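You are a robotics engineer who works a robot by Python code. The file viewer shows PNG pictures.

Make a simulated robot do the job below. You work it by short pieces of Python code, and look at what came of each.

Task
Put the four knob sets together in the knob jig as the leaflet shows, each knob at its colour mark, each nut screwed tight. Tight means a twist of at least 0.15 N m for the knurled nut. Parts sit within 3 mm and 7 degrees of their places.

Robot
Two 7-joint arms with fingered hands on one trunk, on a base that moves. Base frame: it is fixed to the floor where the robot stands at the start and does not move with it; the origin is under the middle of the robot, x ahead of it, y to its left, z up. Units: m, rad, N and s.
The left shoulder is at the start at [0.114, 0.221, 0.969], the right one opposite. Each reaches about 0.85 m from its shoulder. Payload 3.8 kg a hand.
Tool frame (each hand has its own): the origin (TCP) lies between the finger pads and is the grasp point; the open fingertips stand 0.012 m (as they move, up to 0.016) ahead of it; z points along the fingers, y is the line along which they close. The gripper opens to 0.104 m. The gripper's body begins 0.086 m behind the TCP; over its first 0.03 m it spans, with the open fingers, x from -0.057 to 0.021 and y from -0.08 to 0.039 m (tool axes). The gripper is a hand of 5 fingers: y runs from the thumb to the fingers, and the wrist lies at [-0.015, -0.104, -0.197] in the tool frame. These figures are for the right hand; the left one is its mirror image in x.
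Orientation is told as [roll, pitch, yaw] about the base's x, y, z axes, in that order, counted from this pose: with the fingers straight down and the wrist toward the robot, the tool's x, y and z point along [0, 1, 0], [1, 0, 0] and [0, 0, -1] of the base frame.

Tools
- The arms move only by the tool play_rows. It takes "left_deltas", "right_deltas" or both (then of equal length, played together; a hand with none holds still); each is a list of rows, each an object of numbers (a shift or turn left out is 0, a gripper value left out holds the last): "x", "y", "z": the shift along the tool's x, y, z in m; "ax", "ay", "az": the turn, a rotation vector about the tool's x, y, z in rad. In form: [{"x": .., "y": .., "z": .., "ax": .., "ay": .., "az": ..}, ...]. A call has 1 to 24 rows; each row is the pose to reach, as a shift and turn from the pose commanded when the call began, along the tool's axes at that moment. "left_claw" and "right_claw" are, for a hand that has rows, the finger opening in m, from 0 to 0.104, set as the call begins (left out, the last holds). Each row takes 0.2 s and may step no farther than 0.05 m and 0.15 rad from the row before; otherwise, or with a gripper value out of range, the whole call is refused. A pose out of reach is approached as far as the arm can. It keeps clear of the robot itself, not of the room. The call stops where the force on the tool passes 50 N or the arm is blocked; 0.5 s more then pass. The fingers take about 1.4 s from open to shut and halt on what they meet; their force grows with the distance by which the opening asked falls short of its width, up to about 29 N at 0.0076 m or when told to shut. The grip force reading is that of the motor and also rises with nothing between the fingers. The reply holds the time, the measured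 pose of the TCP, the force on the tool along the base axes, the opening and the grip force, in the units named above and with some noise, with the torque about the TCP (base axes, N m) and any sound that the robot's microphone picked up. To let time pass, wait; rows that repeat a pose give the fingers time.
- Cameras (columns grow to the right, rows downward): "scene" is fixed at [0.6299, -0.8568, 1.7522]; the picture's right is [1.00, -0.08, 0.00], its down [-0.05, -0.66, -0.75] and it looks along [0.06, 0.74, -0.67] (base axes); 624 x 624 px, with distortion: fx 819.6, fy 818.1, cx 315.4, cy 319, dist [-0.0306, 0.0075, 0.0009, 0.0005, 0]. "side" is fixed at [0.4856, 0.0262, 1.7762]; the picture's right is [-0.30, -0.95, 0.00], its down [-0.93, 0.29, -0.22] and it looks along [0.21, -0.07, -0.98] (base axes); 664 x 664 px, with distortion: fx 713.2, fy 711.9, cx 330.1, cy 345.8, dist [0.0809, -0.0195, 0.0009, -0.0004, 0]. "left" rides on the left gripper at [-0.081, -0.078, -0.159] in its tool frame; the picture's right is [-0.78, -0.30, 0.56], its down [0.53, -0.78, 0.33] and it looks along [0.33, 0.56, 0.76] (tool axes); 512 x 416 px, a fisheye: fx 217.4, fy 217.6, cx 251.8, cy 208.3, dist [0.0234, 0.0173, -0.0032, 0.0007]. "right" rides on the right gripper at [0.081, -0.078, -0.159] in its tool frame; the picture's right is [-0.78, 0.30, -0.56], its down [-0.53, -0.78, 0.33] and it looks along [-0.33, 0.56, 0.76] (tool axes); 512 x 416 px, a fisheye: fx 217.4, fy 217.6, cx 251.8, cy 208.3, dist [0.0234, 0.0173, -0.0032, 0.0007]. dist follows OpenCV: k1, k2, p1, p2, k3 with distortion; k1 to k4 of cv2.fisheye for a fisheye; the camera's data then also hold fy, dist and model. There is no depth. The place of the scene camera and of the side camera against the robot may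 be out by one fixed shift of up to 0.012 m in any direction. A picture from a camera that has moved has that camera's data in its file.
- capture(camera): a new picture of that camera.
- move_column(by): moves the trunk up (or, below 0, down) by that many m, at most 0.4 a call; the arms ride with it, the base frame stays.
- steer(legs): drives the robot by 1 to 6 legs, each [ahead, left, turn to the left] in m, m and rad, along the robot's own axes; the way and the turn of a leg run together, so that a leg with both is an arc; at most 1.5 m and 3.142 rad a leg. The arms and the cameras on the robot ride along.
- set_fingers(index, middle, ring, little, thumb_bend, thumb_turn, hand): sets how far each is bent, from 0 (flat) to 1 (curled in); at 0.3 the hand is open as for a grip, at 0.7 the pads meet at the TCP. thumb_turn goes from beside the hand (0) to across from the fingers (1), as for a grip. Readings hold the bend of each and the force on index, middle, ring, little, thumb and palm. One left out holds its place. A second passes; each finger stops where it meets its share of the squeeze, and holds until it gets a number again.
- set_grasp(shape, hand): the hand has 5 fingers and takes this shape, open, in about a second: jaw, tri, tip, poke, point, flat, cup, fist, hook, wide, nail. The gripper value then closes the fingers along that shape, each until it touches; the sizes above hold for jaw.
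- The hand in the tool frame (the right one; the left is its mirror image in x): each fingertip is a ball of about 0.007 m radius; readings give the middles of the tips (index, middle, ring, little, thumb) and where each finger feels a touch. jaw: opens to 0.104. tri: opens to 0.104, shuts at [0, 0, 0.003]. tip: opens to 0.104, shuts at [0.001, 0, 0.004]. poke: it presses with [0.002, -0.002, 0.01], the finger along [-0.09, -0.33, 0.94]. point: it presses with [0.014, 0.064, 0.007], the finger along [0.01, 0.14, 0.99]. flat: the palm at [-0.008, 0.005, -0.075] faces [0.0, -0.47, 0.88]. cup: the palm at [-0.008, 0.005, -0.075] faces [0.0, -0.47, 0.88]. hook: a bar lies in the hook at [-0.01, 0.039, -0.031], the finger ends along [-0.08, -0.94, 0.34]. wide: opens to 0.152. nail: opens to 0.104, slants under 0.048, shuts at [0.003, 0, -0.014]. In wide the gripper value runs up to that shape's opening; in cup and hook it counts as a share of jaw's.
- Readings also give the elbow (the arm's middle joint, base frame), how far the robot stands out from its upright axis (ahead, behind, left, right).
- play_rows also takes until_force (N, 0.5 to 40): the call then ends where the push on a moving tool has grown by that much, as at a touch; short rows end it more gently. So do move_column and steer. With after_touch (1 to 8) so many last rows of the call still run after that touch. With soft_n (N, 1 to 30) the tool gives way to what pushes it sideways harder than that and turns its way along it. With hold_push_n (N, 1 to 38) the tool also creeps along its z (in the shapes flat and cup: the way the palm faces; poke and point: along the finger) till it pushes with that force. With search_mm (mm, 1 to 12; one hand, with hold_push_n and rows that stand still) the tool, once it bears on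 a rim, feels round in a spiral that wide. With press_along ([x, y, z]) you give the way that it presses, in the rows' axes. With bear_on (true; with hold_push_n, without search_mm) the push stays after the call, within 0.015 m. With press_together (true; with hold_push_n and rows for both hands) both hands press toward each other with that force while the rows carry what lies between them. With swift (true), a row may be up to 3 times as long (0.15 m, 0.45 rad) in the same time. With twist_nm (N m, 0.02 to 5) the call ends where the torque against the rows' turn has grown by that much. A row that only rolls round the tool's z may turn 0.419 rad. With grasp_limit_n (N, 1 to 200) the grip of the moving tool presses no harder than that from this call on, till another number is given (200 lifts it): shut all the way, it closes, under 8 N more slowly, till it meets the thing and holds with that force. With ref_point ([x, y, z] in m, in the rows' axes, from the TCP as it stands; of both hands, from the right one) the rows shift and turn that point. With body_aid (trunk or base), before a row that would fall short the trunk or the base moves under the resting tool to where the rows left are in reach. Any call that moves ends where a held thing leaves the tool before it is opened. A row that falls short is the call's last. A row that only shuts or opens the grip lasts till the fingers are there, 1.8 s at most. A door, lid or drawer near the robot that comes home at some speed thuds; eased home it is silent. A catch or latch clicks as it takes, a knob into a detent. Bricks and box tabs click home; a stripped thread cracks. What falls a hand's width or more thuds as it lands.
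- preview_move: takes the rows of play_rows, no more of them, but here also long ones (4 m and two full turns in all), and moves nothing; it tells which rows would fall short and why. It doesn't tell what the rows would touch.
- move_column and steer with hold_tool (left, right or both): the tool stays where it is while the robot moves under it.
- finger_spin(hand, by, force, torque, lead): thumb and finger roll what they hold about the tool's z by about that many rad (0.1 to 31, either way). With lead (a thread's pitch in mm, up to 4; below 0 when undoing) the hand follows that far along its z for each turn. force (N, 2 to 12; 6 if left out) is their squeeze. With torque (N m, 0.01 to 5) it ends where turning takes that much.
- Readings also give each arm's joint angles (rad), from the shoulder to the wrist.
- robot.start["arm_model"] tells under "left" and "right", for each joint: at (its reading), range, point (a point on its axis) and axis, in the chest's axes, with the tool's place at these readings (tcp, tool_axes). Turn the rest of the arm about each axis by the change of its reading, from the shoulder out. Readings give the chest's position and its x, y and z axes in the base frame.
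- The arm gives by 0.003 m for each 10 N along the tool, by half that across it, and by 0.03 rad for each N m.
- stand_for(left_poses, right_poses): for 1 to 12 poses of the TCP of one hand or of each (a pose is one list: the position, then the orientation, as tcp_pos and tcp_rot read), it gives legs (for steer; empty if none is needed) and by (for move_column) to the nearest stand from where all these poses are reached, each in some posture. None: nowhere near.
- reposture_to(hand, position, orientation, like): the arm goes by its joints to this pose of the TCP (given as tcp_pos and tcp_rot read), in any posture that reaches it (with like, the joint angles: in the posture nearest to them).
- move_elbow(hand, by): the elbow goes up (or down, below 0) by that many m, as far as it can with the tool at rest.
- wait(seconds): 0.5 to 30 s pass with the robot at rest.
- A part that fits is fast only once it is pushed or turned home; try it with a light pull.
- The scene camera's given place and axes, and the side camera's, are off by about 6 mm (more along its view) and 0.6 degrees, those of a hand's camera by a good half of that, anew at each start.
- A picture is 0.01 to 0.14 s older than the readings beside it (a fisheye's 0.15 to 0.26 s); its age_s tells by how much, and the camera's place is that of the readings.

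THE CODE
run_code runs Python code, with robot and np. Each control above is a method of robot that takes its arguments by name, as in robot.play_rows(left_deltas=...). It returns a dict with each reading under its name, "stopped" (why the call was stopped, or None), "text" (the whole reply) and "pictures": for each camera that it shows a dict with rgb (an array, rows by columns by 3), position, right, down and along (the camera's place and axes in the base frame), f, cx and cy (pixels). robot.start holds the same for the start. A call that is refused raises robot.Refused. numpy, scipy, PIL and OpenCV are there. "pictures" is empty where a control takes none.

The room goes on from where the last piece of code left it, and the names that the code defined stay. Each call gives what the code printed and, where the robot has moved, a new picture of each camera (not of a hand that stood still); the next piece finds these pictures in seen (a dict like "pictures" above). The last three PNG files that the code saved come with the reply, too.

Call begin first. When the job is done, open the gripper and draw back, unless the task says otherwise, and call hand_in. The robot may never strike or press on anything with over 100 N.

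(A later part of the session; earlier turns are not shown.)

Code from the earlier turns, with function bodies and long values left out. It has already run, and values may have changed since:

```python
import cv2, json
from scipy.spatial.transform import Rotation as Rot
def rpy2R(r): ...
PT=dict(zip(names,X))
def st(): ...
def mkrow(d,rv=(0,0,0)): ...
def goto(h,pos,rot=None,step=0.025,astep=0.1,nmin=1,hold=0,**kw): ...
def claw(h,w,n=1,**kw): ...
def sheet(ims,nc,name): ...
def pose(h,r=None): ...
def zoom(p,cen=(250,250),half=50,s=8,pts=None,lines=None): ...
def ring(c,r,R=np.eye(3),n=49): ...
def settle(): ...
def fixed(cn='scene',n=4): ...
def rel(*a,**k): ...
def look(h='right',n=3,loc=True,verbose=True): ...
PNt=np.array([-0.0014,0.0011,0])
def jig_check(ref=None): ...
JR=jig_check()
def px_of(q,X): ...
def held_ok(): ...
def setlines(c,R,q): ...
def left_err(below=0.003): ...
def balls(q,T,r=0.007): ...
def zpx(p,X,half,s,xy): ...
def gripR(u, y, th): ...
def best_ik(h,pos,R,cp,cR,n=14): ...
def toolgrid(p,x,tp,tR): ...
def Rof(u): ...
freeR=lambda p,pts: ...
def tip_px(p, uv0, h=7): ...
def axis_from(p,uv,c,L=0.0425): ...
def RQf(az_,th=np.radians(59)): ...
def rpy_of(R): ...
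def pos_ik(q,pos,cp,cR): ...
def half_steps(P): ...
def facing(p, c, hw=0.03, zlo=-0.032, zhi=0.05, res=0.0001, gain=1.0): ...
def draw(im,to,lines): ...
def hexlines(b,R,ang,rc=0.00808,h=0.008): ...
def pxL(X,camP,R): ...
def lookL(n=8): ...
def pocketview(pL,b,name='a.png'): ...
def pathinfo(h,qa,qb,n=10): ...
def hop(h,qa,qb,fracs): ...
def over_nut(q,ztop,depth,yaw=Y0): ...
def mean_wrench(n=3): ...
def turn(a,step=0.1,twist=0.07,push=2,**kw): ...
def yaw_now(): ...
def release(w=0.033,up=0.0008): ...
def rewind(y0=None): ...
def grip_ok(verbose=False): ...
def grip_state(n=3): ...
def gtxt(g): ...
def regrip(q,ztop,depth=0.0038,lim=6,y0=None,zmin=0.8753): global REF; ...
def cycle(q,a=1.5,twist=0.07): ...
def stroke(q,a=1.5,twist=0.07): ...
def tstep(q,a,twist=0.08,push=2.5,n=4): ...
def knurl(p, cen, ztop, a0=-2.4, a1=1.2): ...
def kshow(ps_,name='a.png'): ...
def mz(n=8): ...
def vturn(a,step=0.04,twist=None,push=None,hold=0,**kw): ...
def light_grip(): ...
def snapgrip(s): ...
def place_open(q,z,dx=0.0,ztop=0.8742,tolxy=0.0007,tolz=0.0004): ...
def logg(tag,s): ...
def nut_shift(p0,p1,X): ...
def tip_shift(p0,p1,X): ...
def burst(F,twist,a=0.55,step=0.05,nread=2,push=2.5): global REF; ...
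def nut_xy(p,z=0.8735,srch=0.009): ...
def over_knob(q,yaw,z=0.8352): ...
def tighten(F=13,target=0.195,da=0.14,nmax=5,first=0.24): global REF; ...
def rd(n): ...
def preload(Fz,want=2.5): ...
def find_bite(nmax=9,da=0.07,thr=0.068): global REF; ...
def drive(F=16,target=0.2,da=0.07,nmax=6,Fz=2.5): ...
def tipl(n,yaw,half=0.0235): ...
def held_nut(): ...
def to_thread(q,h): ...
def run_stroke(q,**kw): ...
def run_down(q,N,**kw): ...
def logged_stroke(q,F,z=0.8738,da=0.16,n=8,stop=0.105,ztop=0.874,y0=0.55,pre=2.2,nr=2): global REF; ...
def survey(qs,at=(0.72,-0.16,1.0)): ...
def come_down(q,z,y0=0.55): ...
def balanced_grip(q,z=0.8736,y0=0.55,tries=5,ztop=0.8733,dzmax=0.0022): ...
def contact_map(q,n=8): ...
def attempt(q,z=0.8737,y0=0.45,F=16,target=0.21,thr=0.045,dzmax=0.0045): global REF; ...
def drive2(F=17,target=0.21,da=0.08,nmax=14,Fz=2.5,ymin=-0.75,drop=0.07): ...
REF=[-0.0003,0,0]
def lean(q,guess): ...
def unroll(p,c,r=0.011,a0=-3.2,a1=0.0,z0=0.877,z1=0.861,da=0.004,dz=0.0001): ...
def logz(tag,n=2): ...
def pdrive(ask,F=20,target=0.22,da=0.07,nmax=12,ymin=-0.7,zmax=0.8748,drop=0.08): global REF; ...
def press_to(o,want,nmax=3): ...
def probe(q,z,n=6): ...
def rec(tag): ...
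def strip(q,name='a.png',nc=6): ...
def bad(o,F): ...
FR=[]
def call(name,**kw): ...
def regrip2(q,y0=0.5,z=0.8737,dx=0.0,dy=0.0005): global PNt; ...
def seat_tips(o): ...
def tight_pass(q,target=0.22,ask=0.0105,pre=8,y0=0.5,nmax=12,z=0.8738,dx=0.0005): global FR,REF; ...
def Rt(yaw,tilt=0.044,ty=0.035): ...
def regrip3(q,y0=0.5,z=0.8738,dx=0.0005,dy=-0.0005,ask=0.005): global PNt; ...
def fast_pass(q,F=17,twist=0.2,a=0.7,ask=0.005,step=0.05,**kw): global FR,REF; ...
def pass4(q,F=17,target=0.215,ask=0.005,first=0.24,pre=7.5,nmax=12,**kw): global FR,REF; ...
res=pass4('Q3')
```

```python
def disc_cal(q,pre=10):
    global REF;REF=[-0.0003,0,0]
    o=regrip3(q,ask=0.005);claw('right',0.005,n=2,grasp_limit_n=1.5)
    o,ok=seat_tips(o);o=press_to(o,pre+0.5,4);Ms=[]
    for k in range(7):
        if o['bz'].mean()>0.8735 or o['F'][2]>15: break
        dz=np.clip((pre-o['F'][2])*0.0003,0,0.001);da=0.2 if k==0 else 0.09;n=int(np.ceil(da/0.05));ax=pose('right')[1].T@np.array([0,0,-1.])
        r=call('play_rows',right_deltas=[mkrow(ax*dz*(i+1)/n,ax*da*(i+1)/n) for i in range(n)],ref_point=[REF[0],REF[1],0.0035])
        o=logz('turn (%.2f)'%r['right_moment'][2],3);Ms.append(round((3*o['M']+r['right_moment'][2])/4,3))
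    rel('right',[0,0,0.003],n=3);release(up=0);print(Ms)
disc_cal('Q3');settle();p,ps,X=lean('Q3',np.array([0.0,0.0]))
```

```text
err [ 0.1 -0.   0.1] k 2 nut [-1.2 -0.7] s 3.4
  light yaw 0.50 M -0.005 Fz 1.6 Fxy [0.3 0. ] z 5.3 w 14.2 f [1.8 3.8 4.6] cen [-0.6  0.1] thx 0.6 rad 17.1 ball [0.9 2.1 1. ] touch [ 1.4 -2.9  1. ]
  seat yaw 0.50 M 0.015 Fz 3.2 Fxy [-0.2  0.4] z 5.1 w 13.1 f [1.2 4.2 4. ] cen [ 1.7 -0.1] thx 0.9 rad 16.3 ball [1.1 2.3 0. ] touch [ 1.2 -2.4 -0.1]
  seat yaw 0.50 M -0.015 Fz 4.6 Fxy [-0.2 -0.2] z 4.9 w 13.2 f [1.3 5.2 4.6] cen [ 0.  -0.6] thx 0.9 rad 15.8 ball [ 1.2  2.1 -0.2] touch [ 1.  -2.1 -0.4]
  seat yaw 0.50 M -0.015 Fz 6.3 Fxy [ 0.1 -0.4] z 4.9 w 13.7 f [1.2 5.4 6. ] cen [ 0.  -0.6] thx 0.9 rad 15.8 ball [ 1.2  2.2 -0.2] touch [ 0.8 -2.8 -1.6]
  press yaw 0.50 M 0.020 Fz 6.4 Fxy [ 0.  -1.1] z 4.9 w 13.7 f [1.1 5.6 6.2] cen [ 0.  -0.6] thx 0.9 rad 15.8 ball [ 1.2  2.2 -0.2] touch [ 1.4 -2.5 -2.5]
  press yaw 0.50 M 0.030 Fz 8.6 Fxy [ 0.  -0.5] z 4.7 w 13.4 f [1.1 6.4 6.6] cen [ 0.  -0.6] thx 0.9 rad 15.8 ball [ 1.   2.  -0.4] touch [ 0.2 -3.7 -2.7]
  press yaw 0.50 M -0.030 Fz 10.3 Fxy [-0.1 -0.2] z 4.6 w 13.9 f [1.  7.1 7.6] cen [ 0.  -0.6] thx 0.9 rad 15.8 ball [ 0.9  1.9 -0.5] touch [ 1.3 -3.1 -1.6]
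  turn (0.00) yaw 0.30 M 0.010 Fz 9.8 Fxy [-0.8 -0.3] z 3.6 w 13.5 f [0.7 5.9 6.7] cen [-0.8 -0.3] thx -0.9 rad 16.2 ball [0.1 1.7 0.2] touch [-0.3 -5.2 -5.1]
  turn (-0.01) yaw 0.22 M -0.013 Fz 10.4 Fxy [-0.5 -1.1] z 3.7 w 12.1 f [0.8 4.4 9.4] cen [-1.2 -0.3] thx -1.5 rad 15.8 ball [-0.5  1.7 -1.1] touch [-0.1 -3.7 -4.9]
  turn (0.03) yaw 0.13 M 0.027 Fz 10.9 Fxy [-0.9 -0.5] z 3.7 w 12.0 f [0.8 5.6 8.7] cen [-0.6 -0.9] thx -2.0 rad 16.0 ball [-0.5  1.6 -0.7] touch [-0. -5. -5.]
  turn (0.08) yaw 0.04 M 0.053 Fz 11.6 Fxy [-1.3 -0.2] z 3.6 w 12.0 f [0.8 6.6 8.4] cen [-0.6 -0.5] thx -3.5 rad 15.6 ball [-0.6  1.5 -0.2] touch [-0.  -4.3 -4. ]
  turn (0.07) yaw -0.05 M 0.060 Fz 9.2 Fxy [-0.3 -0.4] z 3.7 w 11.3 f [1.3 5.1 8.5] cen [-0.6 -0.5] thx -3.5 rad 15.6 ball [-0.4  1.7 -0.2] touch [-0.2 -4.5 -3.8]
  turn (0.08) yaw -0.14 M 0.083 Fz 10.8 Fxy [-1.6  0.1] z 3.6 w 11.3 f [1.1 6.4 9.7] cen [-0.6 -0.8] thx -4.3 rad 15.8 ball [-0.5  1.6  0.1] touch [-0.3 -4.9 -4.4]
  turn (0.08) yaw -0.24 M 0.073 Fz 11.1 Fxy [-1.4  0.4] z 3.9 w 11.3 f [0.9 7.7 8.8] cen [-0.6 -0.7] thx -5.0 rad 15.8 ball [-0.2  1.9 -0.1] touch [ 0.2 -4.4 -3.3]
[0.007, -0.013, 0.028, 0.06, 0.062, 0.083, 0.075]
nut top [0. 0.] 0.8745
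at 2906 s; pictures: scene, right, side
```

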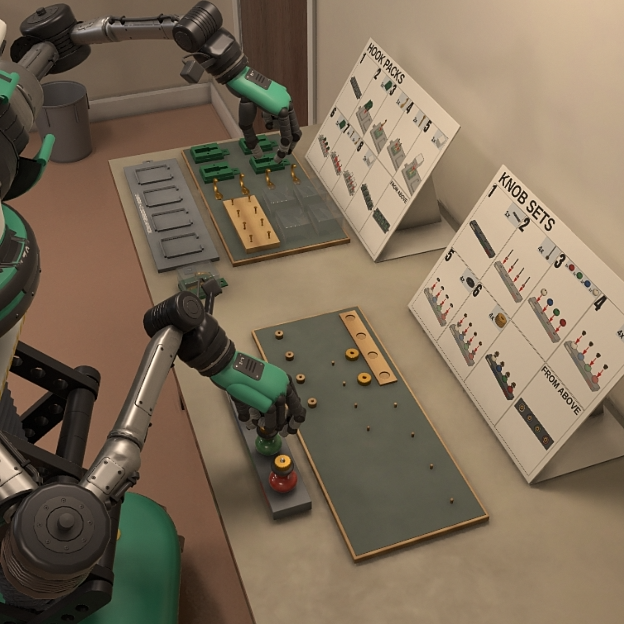

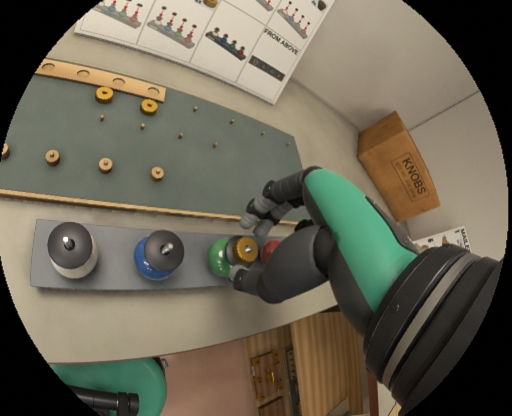

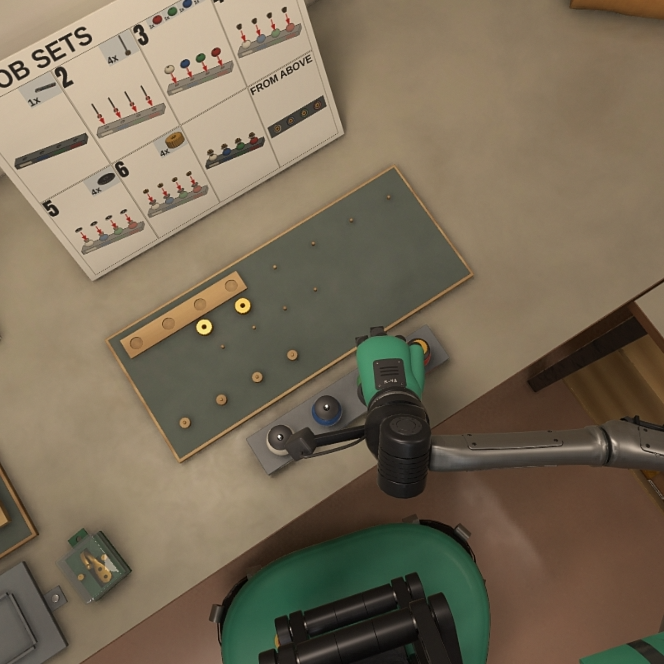

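```python
TQ={}
def pass5(q,F=19,target=0.255,ask=0.005,first=0.24,pre=8.5,nmax=14,**kw):
    global REF,FR;REF=[-0.0003,0,0];FR=[]
    o=regrip3(q,ask=ask,**kw);rec('light');res=None;Ms=[]
    o,ok=seat_tips(o)
    if ok and not bad(o,20):
        rel('right',[0,0,-0.001 if o['F'][2]<7.5 else 0],n=3,right_claw=ask,grasp_limit_n=F);o=logz('squeeze',1);rec('squeezed')
        for k in range(nmax):
            b=bad(o,max(o['f'][2],15)) or (o['rad']<0.0132 and 'sunk in') or (o['yaw']<-0.62 and 'end of turn')
            if b: print('  stop',b);break
            if o['M']>target-0.01:
                o2=logz('hold',2);m=(o2['M']+o['M'])/2;Ms.append((round(m,3),round(float(o2['F'][2]),1),'hold'));o=o2
                if m>target-0.01: res=Ms[-1];break
            da=first if k==0 else 0.12 if o['M']<0.13 else 0.07 if o['M']<0.2 else 0.04
            dz=np.clip((pre-o['F'][2])*0.0003,0,0.001);n=int(np.ceil(da/0.05));ax=pose('right')[1].T@np.array([0,0,-1.])
            r=call('play_rows',right_deltas=[mkrow(ax*dz*(i+1)/n,ax*da*(i+1)/n) for i in range(n)],ref_point=[REF[0],REF[1],0.0035])
            o=logz('turn (%.2f)'%r['right_moment'][2],1);o['M']=(o['M']+r['right_moment'][2])/2;Ms.append((round(o['M'],3),round(float(o['F'][2]),1)))
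    rec('end');claw('right',ask,n=2,grasp_limit_n=4);rel('right',[0,0,0.002],n=2);release(up=0);settle();rec('open');strip(q,nc=4);print('  torques',Ms,'result',res);TQ.setdefault(q,[]).append(Ms);return res
res=pass5('Q3');print(jig_check(JR))
```

```text
err [-0.2 -0.2 -0.2] k 1 nut [-1.2  0.1] s 3.5
  light yaw 0.50 M 0.010 Fz -0.2 Fxy [ 0.  -0.5] z 4.0 w 17.5 f [1.2 1.5 3. ] cen [-0.3 -0.1] thx -0.9 rad 17.6 ball [ 0.   0.7 -0. ] touch [1.2 0.5 0.5]
  seat yaw 0.50 M 0.010 Fz 0.7 Fxy [ 0.1 -0.4] z 3.7 w 17.5 f [1.3 1.4 3.3] cen [-1.2 -0.3] thx -0.9 rad 17.4 ball [-0.4  0.4 -0.3] touch [ 0.7 -0.2  0.4]
  seat yaw 0.50 M -0.020 Fz 2.2 Fxy [ 0.4 -0.7] z 4.4 w 17.6 f [1.3 2.2 3.9] cen [-1.2 -0.3] thx -0.9 rad 17.4 ball [0.3 1.1 0.4] touch [ 1.6 -1.4 -0.6]
  seat yaw 0.50 M -0.005 Fz 3.1 Fxy [-0.2 -0.3] z 4.3 w 17.6 f [1.4 2.6 4.1] cen [-1.2 -0.3] thx -0.9 rad 17.4 ball [0.2 1.  0.3] touch [ 1.4 -1.8 -0.3]
  seat yaw 0.50 M 0.000 Fz 4.6 Fxy [-0.4 -0.2] z 4.2 w 17.3 f [1.2 3.2 4.8] cen [-1.2 -0.3] thx -0.9 rad 17.4 ball [0.1 0.9 0.1] touch [ 1.2 -2.6 -0.6]
  seat yaw 0.50 M 0.015 Fz 7.0 Fxy [-0.2 -1.3] z 4.4 w 17.6 f [1.2 3.4 6.5] cen [ 0.5 -0.5] thx -0.9 rad 17.3 ball [2.1 1.1 0.4] touch [ 1.5 -1.8 -1.5]
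  squeeze yaw 0.50 M 0.020 Fz 6.7 Fxy [-0.1 -1.4] z 4.8 w 15.4 f [ 7.2 10.7 20.6] cen [-1.   0.5] thx -1.1 rad 15.7 ball [1.8 2.9 2. ] touch [1.8 1.9 0.6]
  turn (0.10) yaw 0.26 M 0.080 Fz 8.2 Fxy [ 1.1 -1.1] z 4.9 w 14.4 f [10.6  8.7 21.3] cen [-1.   0.8] thx -2.1 rad 15.5 ball [1.8 3.  2.4] touch [-2.3  2.7  0.6]
  turn (0.15) yaw 0.15 M 0.160 Fz 10.9 Fxy [ 0.6 -2.6] z 3.5 w 14.1 f [13.7  8.  22.8] cen [-1.5  1.1] thx -2.5 rad 15.0 ball [1.  1.6 1.2] touch [-4.7  1.3 -0.8]
  turn (0.19) yaw 0.08 M 0.240 Fz 10.4 Fxy [ 1.8 -2.6] z 3.7 w 13.8 f [16.4  8.1 23.5] cen [-2.4  0.6] thx -1.9 rad 15.0 ball [0.3 1.9 1.5] touch [-5.   1.3 -1.1]
  turn (0.25) yaw 0.04 M 0.230 Fz 11.1 Fxy [ 1.3 -2.9] z 3.7 w 13.7 f [18.3  8.7 24.5] cen [-0.8  0.7] thx -0.6 rad 15.7 ball [1.  1.8 1.4] touch [-5.3  1.6 -0.7]
  turn (0.03) yaw -0.02 M 0.000 Fz 4.4 Fxy [-1.5  2.8] z 2.6 w 7.2 f [0.  8.9 0. ] cen [ 26.1 -65. ] thx 1.7 rad 75.6 ball [-0.6  4.5  6.4] touch [nan 0.2 nan]
  stop lost touch
[('light', 0.0, 0.0), ('squeezed', -0.01, -0.1), ('end', -1.81, 0.27), ('open', 7.57, -0.02)]
  torques [(0.09, 8.2), (0.155, 10.9), (0.215, 10.4), (0.24, 11.1), (0.015, 4.4)] result None
[[-5.64, -9.91], [-7.01, -8.93]]
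at 2941 s; pictures: scene, right, side, a.png
```

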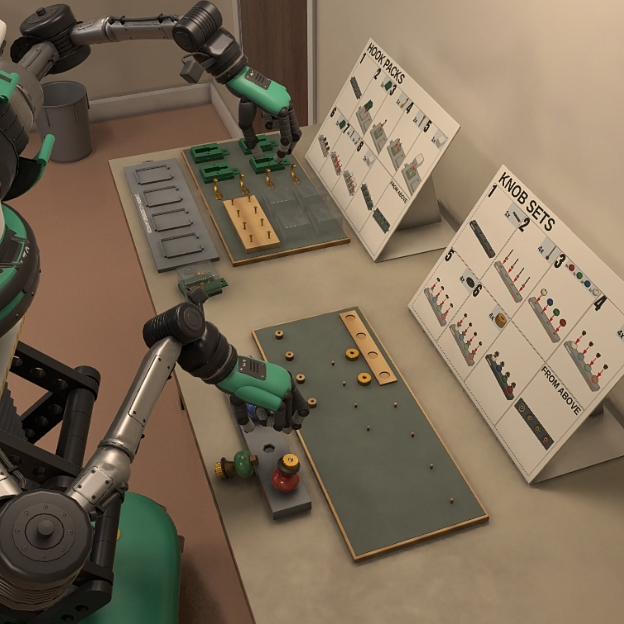

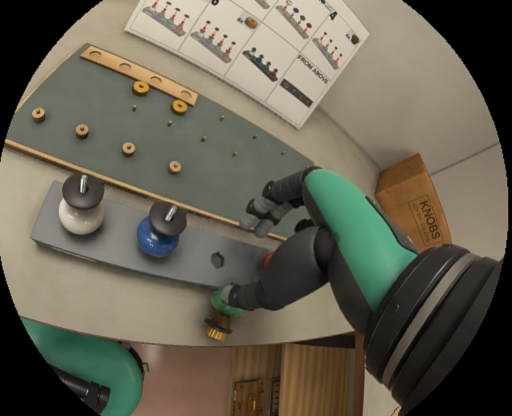

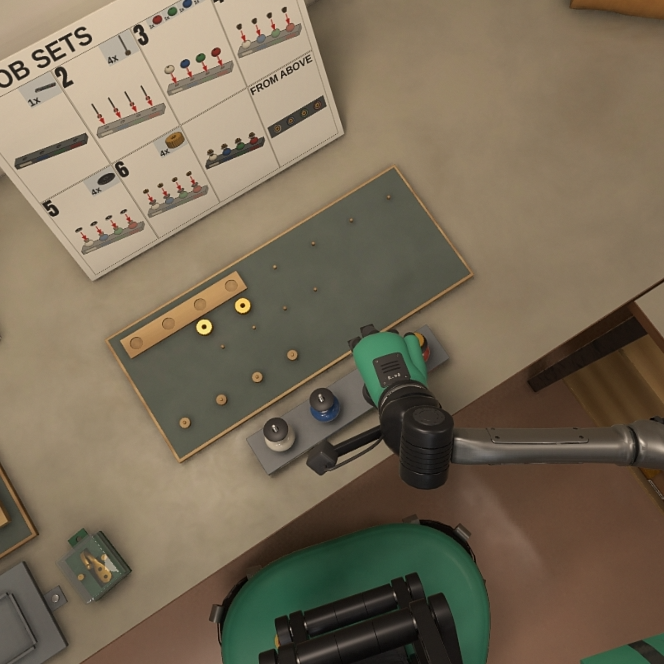

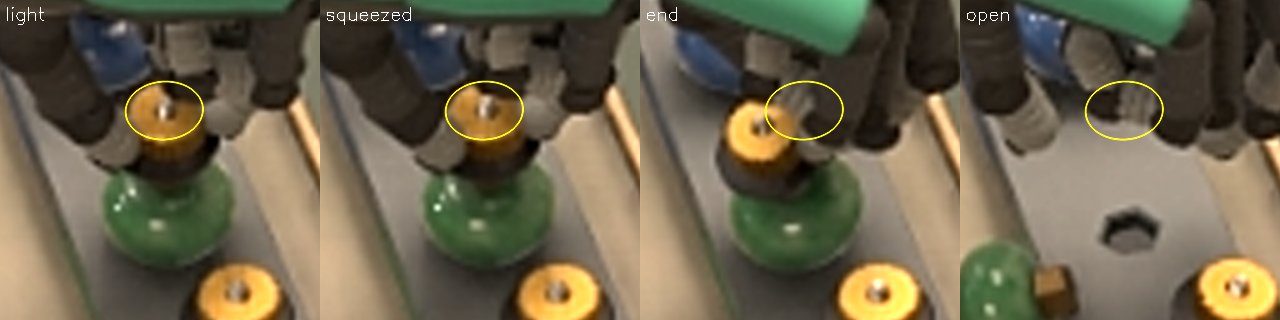

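```python
ps=fixed('scene',6);pS=fixed('side',6);p=look(n=4,verbose=True)
print(st()['text'][-1500:])
sheet([zoom(ps,(255,455),70,6),zoom(pS,(350,400),105,4)],2,'a.png')
sheet([zoom(p,(160,250),140,5)],1,'b.png')
```

```text
loc (2, 37) e [-0.55  0.    0.21 -0.35 -2.67 -0.85] med px 0.04 bad []
time_s: 2941.1
left_tcp_pos: [0.6385, 0.3293, 1.0825]
left_tcp_rot: [0.002, -0.004, -0.249]
left_force: [0.4, -0.1, -0.1]
left_mean force: [-0.02, 0.1, -0.04]
left_moment: [0.02, -0.03, -0.01]
left_width: 0.0183
left_finger_force: 0.0
left_shape: tri
left_bend: [0.62, 0.63, 0.95, 0.96, 0.63, 1.0]
left_finger forces: [0.0, 0.0, 0.0, 0.1, 0.0, 0.1]
left_fingertips: [[-0.0089, 0.0174, 0.0032], [0.0086, 0.0171, 0.0038], [0.0246, -0.0076, -0.056], [0.0378, -0.0084, -0.0615], [0.0001, -0.0179, 0.0027]]
left_joint angles: [1.976, 1.468, -1.552, 2.15, 1.48, -1.23, 0.475]
left_elbow: [0.281, 0.5544, 1.193]
right_tcp_pos: [0.621, -0.0704, 0.8753]
right_tcp_rot: [-0.039, -0.041, -0.017]
right_force: [0.4, 0.3, -0.4]
right_mean force: [1.94, 0.52, 2.92]
right_moment: [0.0, 0.0, -0.02]
right_width: 0.0427
right_finger_force: 0.1
right_shape: tri
right_bend: [0.57, 0.58, 0.95, 0.96, 0.53, 1.0]
right_finger forces: [0.0, 0.1, 0.1, 0.0, 0.0, 0.1]
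right_fingertips: [[0.0096, 0.0232, 0.0038], [-0.0081, 0.0232, 0.0043], [-0.0249, -0.0075, -0.0547], [-0.0359, -0.0085, -0.0624], [-0.0008, -0.034, 0.0038]]
right_joint angles: [1.038, 0.888, -1.286, 2.253, -2.693, 1.485, -1.843]
right_elbow: [0.3897, -0.3819, 1.0609]
trunk travel left (down, up): [-0.252, 0.204]
robot x, y, heading: [0.1806, 0.0507, -0.005]
stands out: [0.515, 0.356, 0.575, 0.494]
chest position: [0.1838, 0.0471, 1.1798]
chest axes: [[0.9939, -0.0033, -0.1103], [0.0033, 1.0, 0.0001], [0.1103, -0.0004, 0.9939]]
at 2941 s; pictures: a.png, b.png
```

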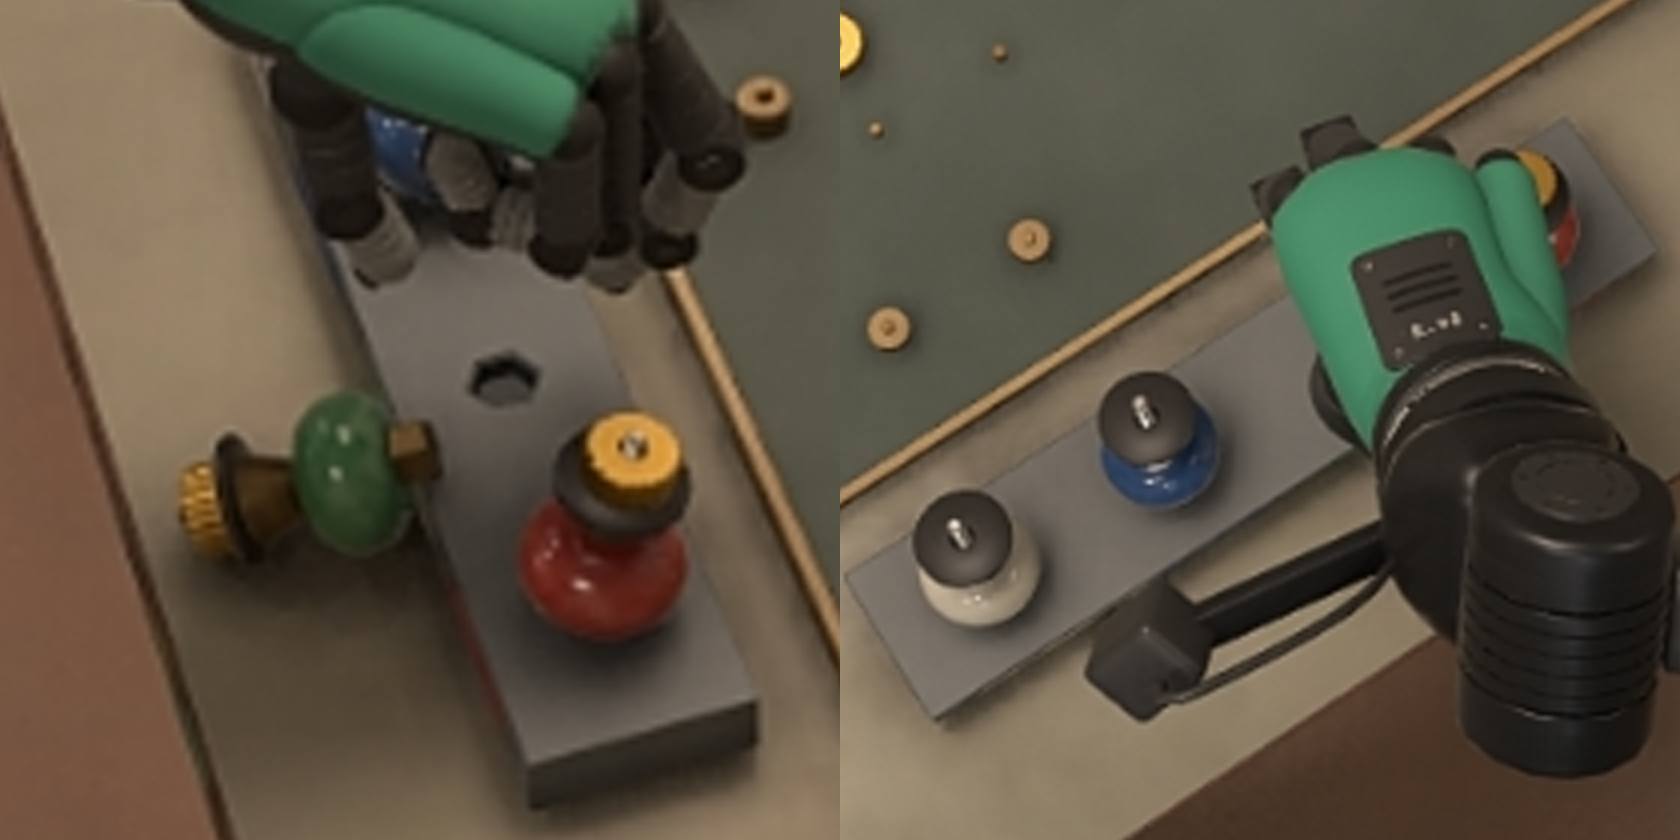

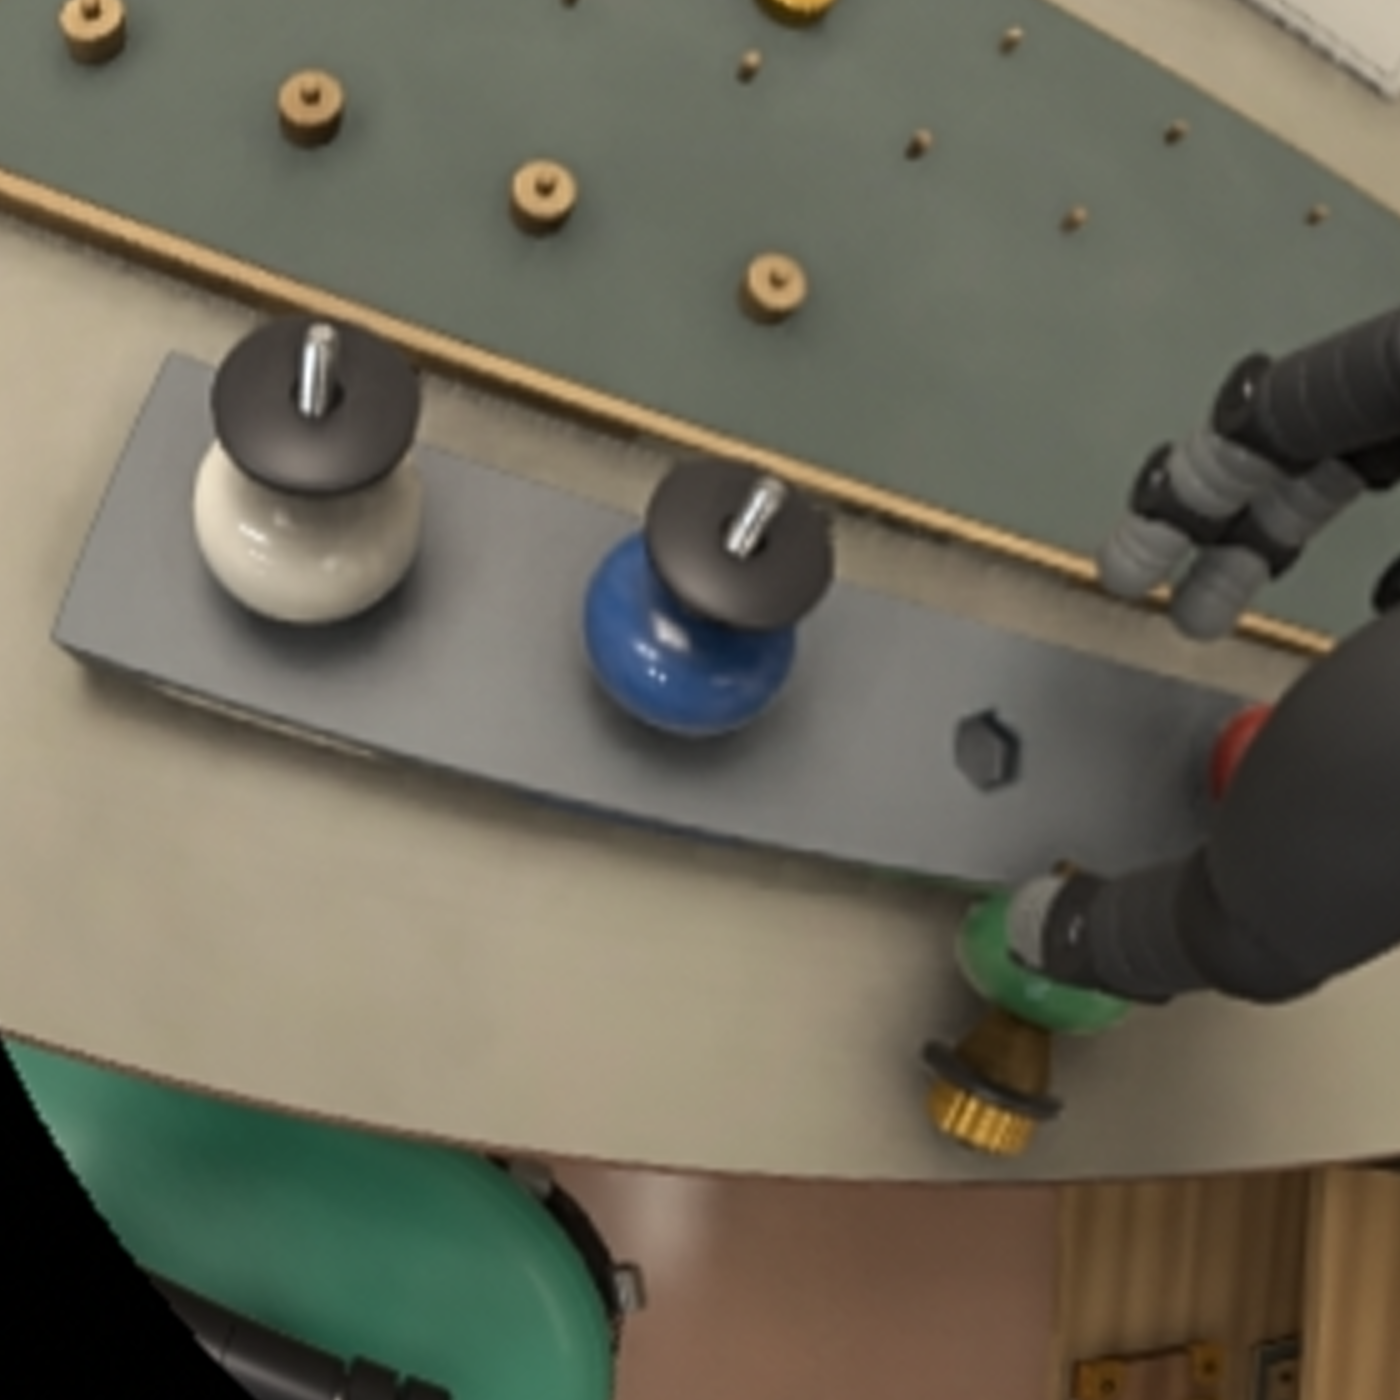

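```python
r=rel('right',[0,0,0.02],n=6,until_force=2.5);print(r['stopped'])
r=rel('right',[0,0,0.05],n=4);claw('right',0.033,n=2)
goto('right',[0.70,-0.12,0.99],[0,0,0.1],step=0.02);settle()
ps=fixed('scene',8);pS=fixed('side',8);p=look(n=5,verbose=True)
def rings(q): return [(ring(np.r_[PT[q][:2],0.82],.007,np.eye(3)),(255,255,0)),(np.array([np.r_[PT[q][:2],0.82],np.r_[PT[q][:2],0.877]]),(255,0,255))]
L=sum([rings(q) for q in ['Q1','Q2','Q3','Q4']],[])
sheet([zoom(ps,(250,440),90,5,lines=L),zoom(pS,(350,400),112,4,lines=L)[:900,:900] if False else cv2.resize(zoom(pS,(350,400),112,4,lines=L),(900,900))],2,'a.png')
sheet([zoom(p,px_of(p,[0.6,-0.04,0.83]),120,6,lines=L)],1,'b.png')
```

```text
None
loc (6, 61) e [-0.03  0.82  0.11 -0.42 -0.19 -1.24] med px 0.03 bad []
at 2947 s; pictures: scene, right, side, a.png, b.png
```

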